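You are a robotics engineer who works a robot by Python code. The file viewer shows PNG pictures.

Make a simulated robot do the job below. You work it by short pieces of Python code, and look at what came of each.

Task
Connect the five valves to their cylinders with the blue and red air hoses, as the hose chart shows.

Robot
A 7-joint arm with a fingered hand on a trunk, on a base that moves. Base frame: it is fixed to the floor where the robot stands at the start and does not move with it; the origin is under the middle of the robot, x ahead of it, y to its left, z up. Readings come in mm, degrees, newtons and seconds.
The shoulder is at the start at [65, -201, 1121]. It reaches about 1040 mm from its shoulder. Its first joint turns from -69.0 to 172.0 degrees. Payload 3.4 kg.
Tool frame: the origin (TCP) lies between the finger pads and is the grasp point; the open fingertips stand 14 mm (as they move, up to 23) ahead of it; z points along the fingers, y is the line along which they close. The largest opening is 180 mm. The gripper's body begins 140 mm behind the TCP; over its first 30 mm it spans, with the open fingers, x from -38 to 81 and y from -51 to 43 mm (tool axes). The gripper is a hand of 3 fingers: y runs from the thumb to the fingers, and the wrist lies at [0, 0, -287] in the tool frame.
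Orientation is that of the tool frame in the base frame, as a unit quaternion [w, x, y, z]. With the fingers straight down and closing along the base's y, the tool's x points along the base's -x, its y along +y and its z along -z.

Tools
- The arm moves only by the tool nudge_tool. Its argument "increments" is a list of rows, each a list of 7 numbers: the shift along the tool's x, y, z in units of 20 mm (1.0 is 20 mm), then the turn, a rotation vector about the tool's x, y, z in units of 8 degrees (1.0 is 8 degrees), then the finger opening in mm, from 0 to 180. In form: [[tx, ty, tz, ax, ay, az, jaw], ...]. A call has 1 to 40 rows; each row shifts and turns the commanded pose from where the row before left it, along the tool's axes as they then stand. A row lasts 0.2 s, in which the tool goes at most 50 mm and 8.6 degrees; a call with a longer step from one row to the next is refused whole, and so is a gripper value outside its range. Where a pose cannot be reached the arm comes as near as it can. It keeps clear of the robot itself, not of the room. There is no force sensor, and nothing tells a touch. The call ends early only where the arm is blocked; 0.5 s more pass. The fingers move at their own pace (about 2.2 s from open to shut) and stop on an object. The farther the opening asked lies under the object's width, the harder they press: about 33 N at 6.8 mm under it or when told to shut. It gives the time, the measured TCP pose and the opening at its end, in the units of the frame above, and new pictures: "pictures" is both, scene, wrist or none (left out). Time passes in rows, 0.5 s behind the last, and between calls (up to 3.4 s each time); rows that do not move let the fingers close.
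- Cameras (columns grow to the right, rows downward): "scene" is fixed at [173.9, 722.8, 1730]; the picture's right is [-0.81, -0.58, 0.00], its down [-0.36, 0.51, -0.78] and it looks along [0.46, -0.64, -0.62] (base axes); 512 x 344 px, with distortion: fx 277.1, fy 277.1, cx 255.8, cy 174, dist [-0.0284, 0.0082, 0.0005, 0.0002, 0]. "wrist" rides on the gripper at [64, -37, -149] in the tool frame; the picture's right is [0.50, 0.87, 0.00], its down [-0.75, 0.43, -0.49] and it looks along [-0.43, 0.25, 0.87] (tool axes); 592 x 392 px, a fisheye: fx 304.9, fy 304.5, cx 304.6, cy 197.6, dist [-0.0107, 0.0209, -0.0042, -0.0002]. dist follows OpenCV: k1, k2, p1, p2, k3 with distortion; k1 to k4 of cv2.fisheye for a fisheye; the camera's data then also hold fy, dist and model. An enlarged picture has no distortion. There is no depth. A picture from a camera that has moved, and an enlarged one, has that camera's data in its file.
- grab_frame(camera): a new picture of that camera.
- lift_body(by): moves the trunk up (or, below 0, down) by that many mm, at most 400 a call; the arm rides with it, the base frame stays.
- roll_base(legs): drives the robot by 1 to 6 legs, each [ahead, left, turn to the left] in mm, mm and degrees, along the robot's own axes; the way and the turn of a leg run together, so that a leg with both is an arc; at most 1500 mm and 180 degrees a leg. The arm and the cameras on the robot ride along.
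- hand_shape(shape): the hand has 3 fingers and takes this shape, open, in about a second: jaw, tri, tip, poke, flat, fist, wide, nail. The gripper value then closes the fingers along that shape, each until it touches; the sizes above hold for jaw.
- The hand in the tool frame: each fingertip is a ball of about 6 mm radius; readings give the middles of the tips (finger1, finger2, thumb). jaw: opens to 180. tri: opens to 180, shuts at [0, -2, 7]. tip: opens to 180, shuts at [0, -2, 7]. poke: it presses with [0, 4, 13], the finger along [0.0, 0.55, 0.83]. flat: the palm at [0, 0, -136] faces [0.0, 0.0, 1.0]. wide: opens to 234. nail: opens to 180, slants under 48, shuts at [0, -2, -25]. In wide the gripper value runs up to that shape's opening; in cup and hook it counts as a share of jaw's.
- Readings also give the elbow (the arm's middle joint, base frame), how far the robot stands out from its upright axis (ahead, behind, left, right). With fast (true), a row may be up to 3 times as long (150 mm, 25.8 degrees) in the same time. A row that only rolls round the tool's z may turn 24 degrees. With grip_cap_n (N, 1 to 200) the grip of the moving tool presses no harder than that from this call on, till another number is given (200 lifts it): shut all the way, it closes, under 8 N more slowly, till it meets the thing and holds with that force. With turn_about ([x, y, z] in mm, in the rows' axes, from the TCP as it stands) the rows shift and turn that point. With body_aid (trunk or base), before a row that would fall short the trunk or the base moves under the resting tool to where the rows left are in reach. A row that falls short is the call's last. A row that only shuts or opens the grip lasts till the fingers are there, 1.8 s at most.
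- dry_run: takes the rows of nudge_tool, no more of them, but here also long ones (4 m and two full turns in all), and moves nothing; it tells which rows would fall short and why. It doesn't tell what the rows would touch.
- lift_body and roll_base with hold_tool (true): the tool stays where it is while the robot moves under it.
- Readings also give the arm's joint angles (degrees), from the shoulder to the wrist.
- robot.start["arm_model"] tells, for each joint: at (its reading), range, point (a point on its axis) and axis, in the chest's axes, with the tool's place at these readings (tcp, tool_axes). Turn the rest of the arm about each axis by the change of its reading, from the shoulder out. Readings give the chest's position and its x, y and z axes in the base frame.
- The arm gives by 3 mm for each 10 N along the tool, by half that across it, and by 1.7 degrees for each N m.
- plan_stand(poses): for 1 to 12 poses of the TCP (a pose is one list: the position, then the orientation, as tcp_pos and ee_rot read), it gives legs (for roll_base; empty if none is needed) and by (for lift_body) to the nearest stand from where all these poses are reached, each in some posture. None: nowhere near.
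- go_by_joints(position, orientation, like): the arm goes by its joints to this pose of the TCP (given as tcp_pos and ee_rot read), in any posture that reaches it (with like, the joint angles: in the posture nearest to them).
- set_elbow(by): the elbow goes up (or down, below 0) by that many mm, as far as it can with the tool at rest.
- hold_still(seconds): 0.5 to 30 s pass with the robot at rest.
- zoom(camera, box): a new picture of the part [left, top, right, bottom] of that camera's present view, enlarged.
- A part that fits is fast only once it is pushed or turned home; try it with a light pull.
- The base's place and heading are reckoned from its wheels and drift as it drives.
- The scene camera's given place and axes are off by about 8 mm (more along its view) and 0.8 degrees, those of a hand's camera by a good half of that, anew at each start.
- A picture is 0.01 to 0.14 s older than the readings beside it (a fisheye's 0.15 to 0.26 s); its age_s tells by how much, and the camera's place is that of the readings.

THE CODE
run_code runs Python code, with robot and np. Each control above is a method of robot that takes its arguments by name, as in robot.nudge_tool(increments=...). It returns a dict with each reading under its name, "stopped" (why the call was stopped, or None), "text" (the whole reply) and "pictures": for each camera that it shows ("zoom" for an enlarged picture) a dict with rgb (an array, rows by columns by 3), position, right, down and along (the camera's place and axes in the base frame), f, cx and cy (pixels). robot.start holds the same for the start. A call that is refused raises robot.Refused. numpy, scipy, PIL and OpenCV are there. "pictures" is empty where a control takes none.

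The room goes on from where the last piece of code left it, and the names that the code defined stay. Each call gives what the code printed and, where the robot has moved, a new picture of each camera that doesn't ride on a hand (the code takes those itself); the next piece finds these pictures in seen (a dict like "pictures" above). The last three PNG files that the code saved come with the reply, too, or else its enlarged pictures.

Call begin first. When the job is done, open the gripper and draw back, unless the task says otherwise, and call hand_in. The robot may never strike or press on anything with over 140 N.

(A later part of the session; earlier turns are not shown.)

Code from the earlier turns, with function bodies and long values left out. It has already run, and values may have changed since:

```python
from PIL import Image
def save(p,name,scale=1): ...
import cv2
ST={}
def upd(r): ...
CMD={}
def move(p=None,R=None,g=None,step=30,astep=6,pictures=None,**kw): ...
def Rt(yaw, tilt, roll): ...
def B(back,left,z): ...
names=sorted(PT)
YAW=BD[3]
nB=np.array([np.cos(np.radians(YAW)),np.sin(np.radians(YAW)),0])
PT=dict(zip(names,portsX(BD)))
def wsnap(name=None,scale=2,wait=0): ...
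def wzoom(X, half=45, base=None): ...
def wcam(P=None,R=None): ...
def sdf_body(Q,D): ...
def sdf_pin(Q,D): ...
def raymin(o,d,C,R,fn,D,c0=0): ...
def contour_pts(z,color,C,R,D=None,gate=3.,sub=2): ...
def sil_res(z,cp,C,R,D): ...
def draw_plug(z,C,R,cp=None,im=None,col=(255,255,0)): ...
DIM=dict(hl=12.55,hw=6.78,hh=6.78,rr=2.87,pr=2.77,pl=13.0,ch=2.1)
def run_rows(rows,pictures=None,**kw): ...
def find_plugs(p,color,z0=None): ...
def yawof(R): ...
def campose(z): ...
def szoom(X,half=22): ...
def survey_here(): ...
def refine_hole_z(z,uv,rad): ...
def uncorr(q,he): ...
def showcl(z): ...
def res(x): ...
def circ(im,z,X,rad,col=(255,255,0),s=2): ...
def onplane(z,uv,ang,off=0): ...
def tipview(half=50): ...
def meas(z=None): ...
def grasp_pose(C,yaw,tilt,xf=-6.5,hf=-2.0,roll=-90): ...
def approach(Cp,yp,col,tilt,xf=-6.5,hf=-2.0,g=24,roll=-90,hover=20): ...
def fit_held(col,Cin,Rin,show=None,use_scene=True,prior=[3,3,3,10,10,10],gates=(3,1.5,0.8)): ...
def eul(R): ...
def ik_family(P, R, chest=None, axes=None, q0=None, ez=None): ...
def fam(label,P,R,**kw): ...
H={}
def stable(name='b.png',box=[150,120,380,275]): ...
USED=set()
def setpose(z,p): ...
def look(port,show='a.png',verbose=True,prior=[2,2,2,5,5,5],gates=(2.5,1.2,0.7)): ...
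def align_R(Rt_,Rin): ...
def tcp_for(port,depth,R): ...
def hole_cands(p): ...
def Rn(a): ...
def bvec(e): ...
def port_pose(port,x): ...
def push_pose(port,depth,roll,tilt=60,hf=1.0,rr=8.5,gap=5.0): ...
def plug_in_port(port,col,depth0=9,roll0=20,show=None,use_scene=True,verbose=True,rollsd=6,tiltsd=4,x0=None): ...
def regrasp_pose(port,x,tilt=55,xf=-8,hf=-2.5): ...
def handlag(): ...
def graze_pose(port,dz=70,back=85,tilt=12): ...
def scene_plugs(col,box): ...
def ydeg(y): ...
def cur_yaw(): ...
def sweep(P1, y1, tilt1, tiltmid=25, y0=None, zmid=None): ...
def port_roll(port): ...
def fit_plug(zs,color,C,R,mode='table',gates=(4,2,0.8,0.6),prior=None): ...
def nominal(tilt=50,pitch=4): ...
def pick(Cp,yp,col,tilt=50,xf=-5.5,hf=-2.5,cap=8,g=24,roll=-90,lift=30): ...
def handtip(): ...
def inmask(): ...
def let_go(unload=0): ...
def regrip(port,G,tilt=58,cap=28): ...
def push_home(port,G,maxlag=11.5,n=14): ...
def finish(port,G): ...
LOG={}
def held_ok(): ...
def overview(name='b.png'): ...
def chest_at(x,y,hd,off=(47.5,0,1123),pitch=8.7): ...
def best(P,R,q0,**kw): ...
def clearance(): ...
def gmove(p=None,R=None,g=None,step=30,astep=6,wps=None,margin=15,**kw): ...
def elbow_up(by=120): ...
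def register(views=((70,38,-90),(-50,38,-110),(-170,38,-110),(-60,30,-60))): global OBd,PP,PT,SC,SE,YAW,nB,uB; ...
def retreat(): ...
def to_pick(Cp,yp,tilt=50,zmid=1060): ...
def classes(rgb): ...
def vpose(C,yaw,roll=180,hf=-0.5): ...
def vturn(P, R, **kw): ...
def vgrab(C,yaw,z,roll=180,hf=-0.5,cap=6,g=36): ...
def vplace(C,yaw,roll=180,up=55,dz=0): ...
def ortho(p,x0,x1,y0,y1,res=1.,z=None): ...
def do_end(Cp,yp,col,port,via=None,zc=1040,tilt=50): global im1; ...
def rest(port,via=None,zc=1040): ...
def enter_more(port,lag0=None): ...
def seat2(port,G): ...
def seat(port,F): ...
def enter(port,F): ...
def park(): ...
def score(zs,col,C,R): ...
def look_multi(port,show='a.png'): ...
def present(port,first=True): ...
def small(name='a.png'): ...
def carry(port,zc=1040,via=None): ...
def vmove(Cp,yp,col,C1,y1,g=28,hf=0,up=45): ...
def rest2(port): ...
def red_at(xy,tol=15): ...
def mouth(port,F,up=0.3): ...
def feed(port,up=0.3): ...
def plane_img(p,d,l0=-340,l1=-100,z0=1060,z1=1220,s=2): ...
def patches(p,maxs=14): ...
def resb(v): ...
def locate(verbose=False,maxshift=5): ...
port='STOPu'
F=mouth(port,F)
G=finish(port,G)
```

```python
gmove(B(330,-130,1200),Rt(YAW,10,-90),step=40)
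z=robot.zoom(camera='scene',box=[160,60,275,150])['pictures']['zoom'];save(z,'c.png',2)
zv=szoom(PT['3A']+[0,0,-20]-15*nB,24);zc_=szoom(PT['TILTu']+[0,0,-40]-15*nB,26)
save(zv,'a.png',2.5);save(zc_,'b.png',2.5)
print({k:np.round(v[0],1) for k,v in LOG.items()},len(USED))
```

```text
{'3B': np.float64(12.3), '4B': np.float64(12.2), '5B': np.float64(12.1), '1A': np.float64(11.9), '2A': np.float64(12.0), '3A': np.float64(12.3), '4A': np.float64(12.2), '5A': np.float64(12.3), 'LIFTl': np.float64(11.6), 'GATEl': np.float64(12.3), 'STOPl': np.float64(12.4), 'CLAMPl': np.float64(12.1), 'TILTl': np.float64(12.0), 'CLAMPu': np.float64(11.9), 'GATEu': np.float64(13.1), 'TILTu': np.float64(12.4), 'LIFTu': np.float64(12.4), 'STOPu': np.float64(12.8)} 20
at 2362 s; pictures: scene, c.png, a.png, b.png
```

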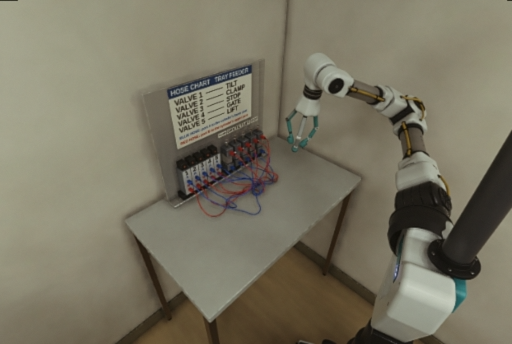

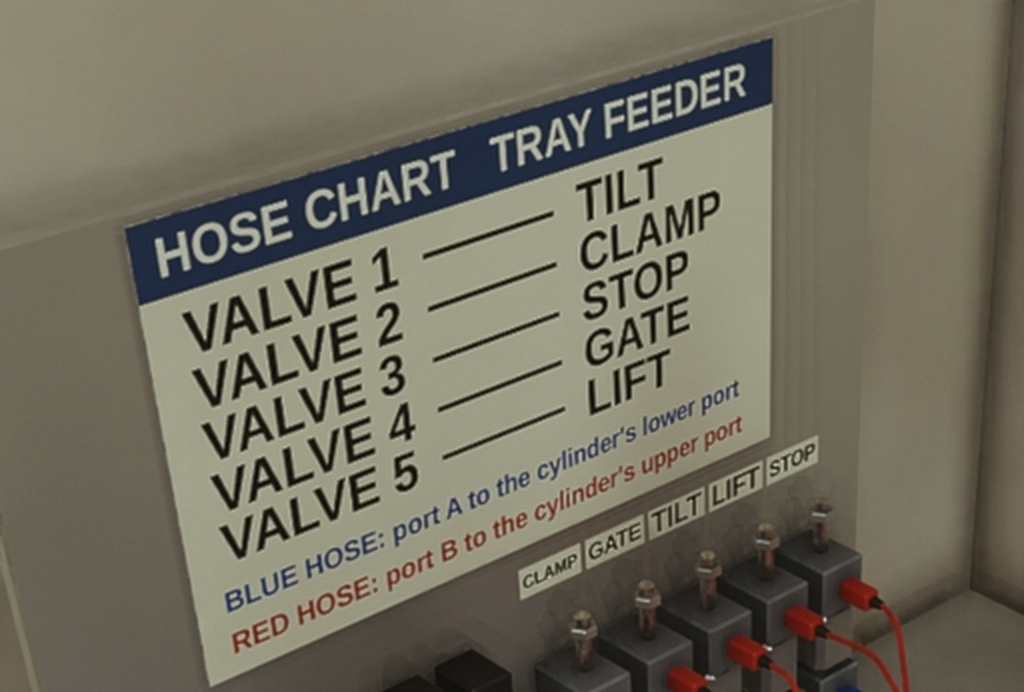

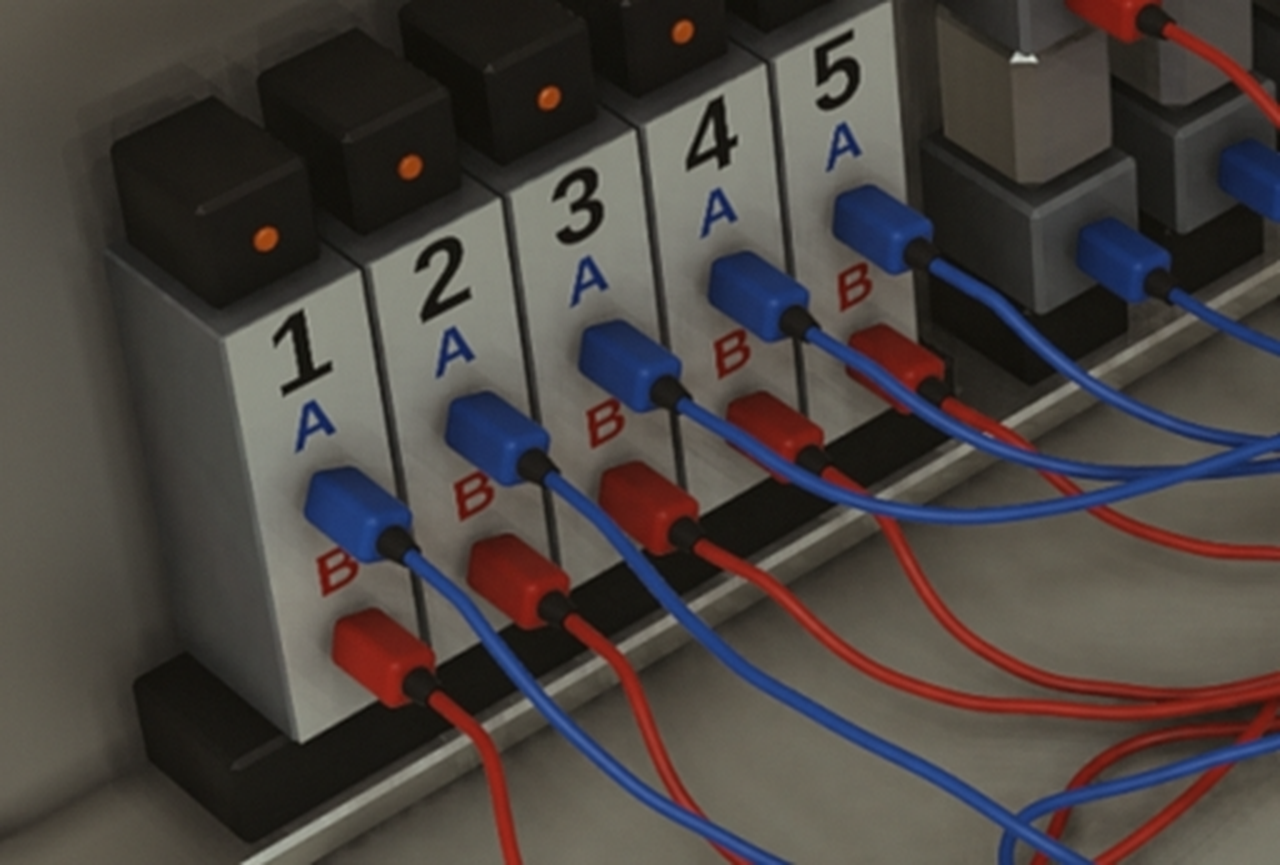

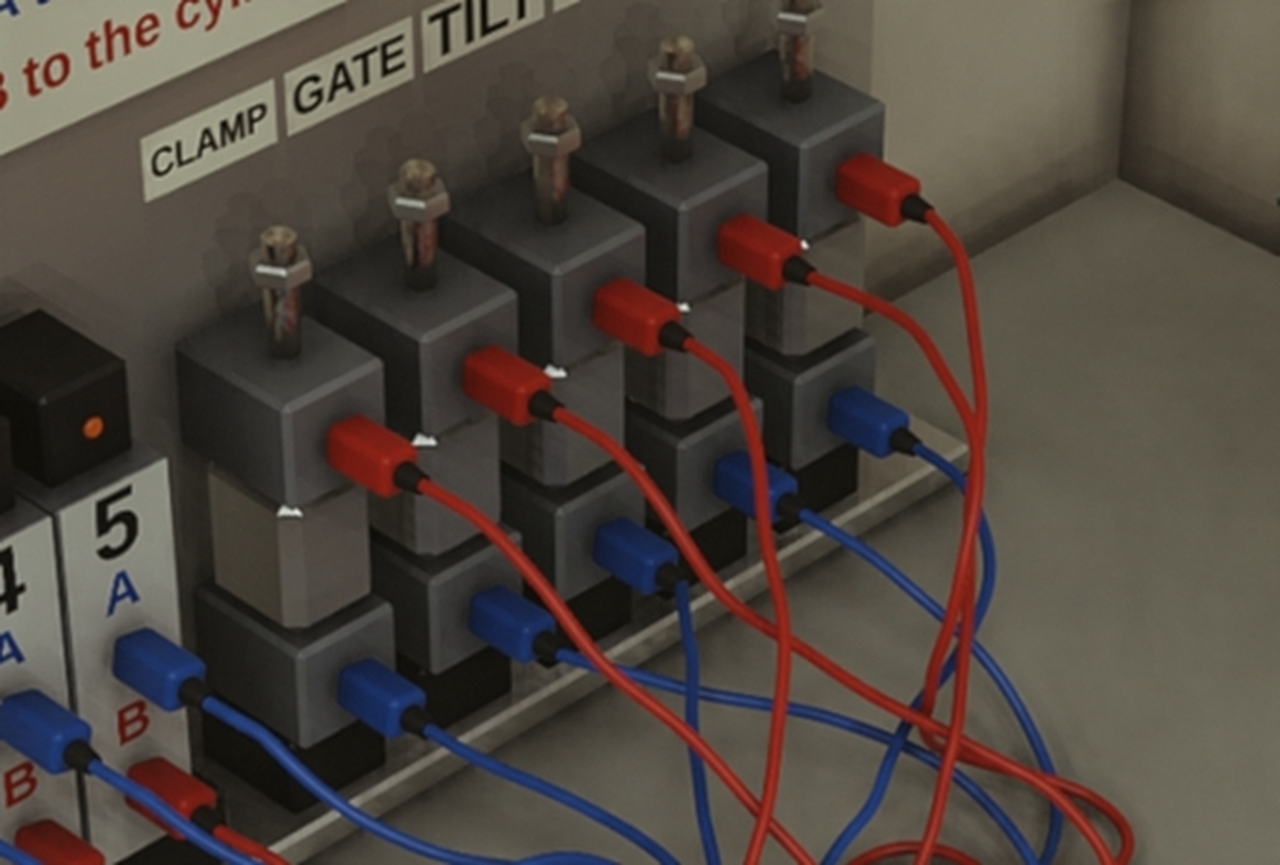

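```python
def depth_scene(port,col):
    C0,R0=port_pose(port,[12.3,0,0,5,0,0]);z=szoom(C0,14);cp=contour_pts(z,col,C0,R0,gate=7,sub=1);cp['pin']=np.zeros((0,2));best=[]
    for d in np.arange(5,15.1,0.25):
        for rl in (-5,0,5,10,15,20,25):
            C,R=port_pose(port,[d,0,0,rl,0,0]);e=sil_res(z,cp,C,R,DIM);best.append((np.exp(-e**2/0.3).sum(),d,rl))
    b=max(best);return b[1],b[2],int(b[0]),len(cp['body'])
for n in names:
    col='blue' if n[-1] in 'Al' else 'red';print(n,depth_scene(n,col))
gmove(B(230,-40,1080),Rt(YAW,5,-90),g=170,step=40);upd(robot.hold_still(seconds=2))
p=wsnap();Image.fromarray(cv2.resize(p['rgb'],None,fx=2,fy=2,interpolation=cv2.INTER_CUBIC)).save('a.png')
z=wzoom(B(190,-60,900),260);save(z,'b.png',2)
```

```text
1A (np.float64(12.5), 20, 132, 166)
1B (np.float64(12.75), 10, 105, 170)
2A (np.float64(12.5), 15, 126, 159)
2B (np.float64(12.5), 15, 108, 175)
3A (np.float64(12.75), 15, 128, 161)
3B (np.float64(12.5), 10, 91, 167)
4A (np.float64(13.0), 10, 125, 155)
4B (np.float64(12.75), 10, 87, 222)
5A (np.float64(12.75), 10, 117, 158)
5B (np.float64(12.75), 5, 82, 226)
CLAMPl (np.float64(13.5), 5, 71, 150)
CLAMPu (np.float64(13.5), 0, 79, 158)
GATEl (np.float64(13.25), 5, 80, 148)
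GATEu (np.float64(13.5), 0, 82, 154)
LIFTl (np.float64(13.25), 5, 68, 203)
LIFTu (np.float64(13.5), -5, 82, 150)
STOPl (np.float64(13.0), 0, 113, 138)
STOPu (np.float64(13.25), -5, 99, 146)
TILTl (np.float64(13.25), 5, 81, 154)
TILTu (np.float64(13.5), 0, 78, 153)
Traceback (most recent call last):
  File "code149", line 12, in <module>
    z=wzoom(B(190,-60,900),260);save(z,'b.png',2)
  File "code23", line 10, in wzoom
    z=dict(robot.zoom(camera='wrist',box=box)['pictures']['zoom']);z['tcp'],z['R']=cur();z['tips']=np.array(ST['fingertips'])
           ~~~~~~~~~~^^^^^^^^^^^^^^^^^^^^^^^^
Refused: 520.0 is not a number from 0 to 392
at 2367 s; pictures: scene, a.png
```

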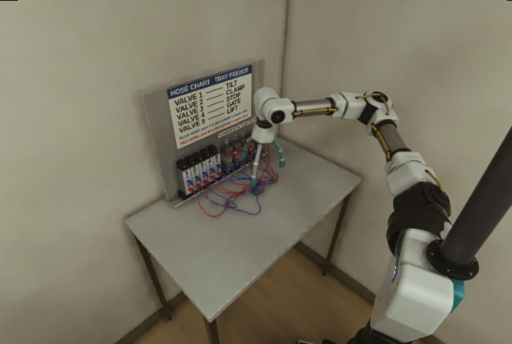

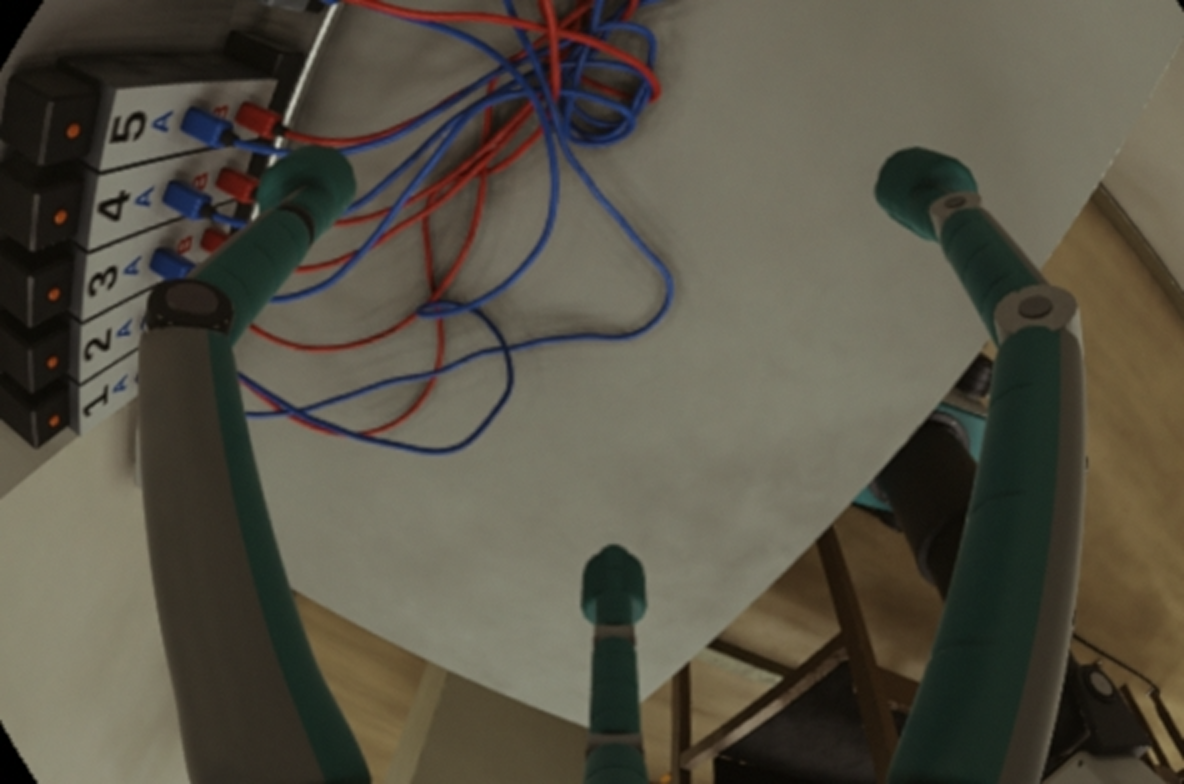

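```python
gmove(B(190,-170,1090),Rt(YAW,5,-90),step=30);upd(robot.hold_still(seconds=1))
p=wsnap();Image.fromarray(cv2.resize(p['rgb'],None,fx=2,fy=2,interpolation=cv2.INTER_CUBIC)).save('a.png')
z=wzoom(B(190,-80,895),75);save(z,'b.png',2)
```

```text
at 2371 s; pictures: scene, a.png, b.png
```

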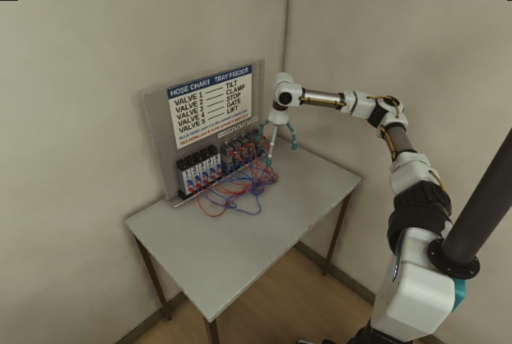

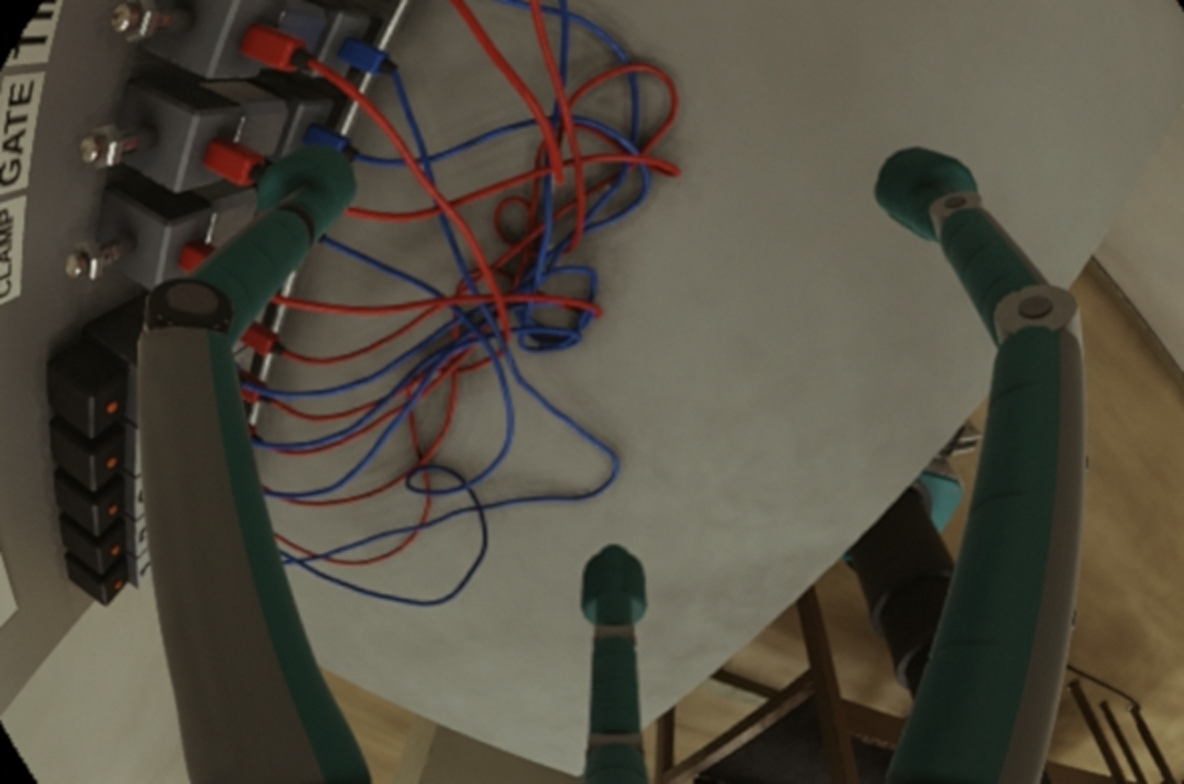

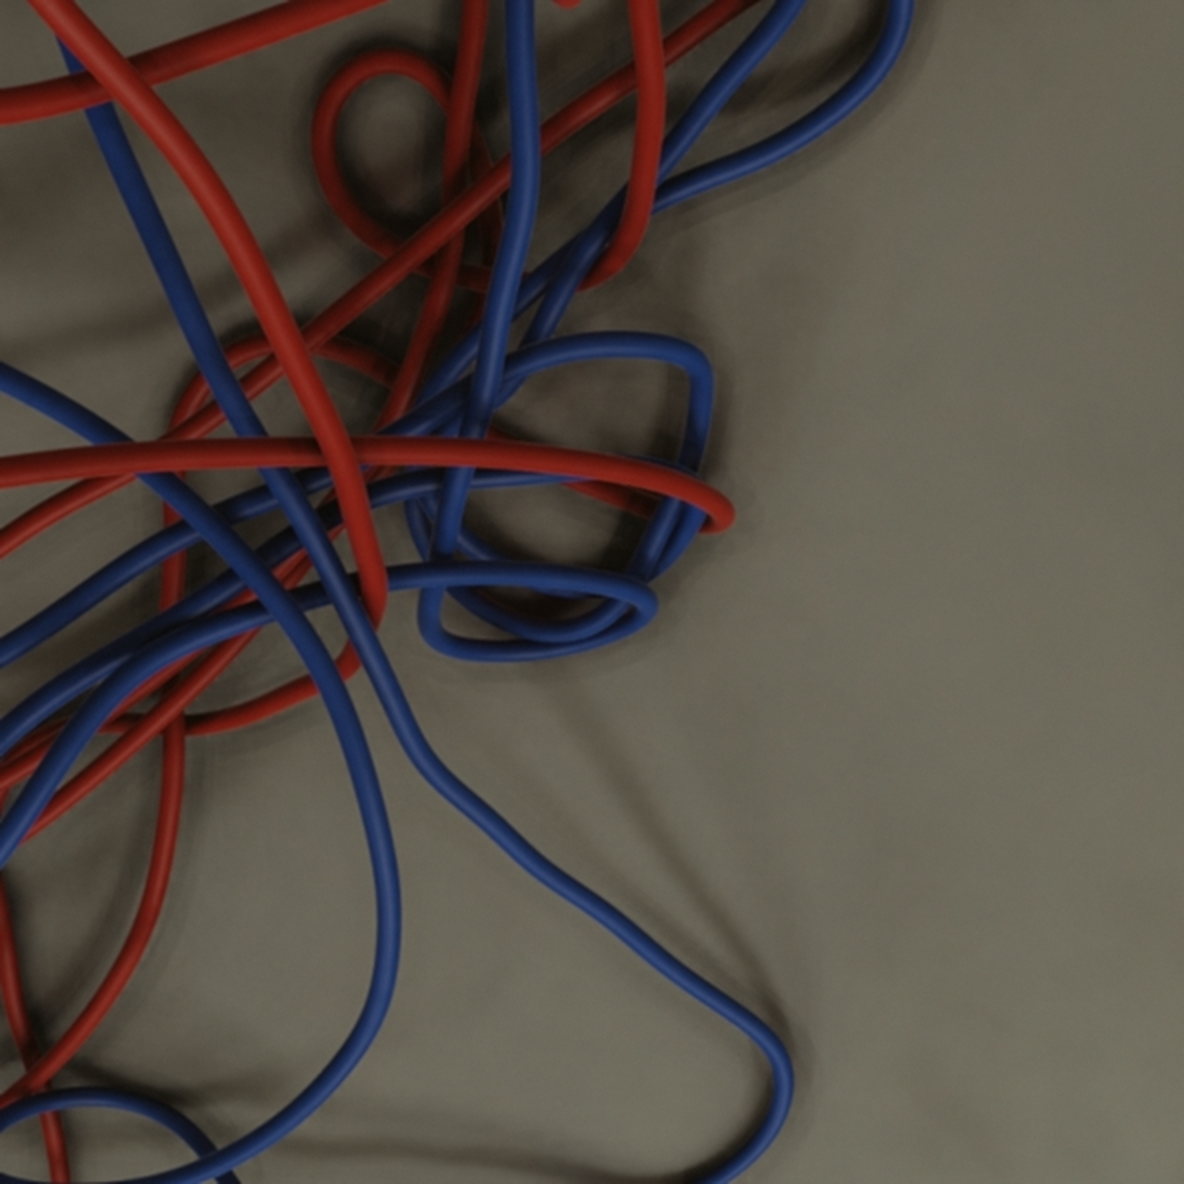

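```python
gmove(wps=[(B(260,-100,1180),Rt(YAW,5,-90)),(B(400,-60,1200),Rt(YAW,5,-90))],g=120,step=35);upd(robot.hold_still(seconds=5))
print(ST['tcp_pos'],ST['grip_width'],round(clearance()))
print([(n,float(depth_scene(n,'blue' if n[-1] in 'Al' else 'red')[0])) for n in names])
z=robot.zoom(camera='scene',box=[160,115,300,225])['pictures']['zoom'];save(z,'b.png',2)
```

```text
[488.1, -5.8, 1196.8] 120.8 123
[('1A', 12.5), ('1B', 12.75), ('2A', 12.5), ('2B', 12.5), ('3A', 12.75), ('3B', 12.5), ('4A', 12.75), ('4B', 12.75), ('5A', 12.75), ('5B', 13.0), ('CLAMPl', 13.5), ('CLAMPu', 13.5), ('GATEl', 13.25), ('GATEu', 13.5), ('LIFTl', 13.25), ('LIFTu', 13.5), ('STOPl', 13.25), ('STOPu', 13.5), ('TILTl', 13.25), ('TILTu', 13.5)]
at 2379 s; pictures: scene, b.png
```

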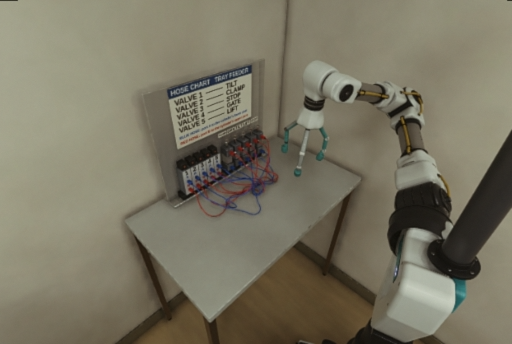

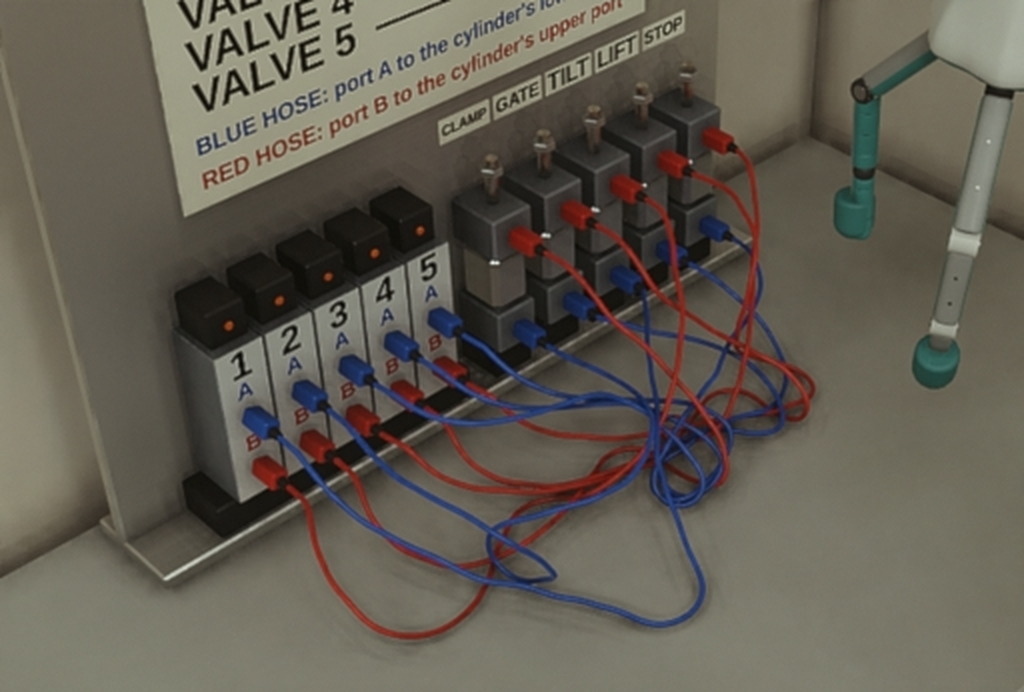

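Request:
hand_in()

```text
Handed in.
```

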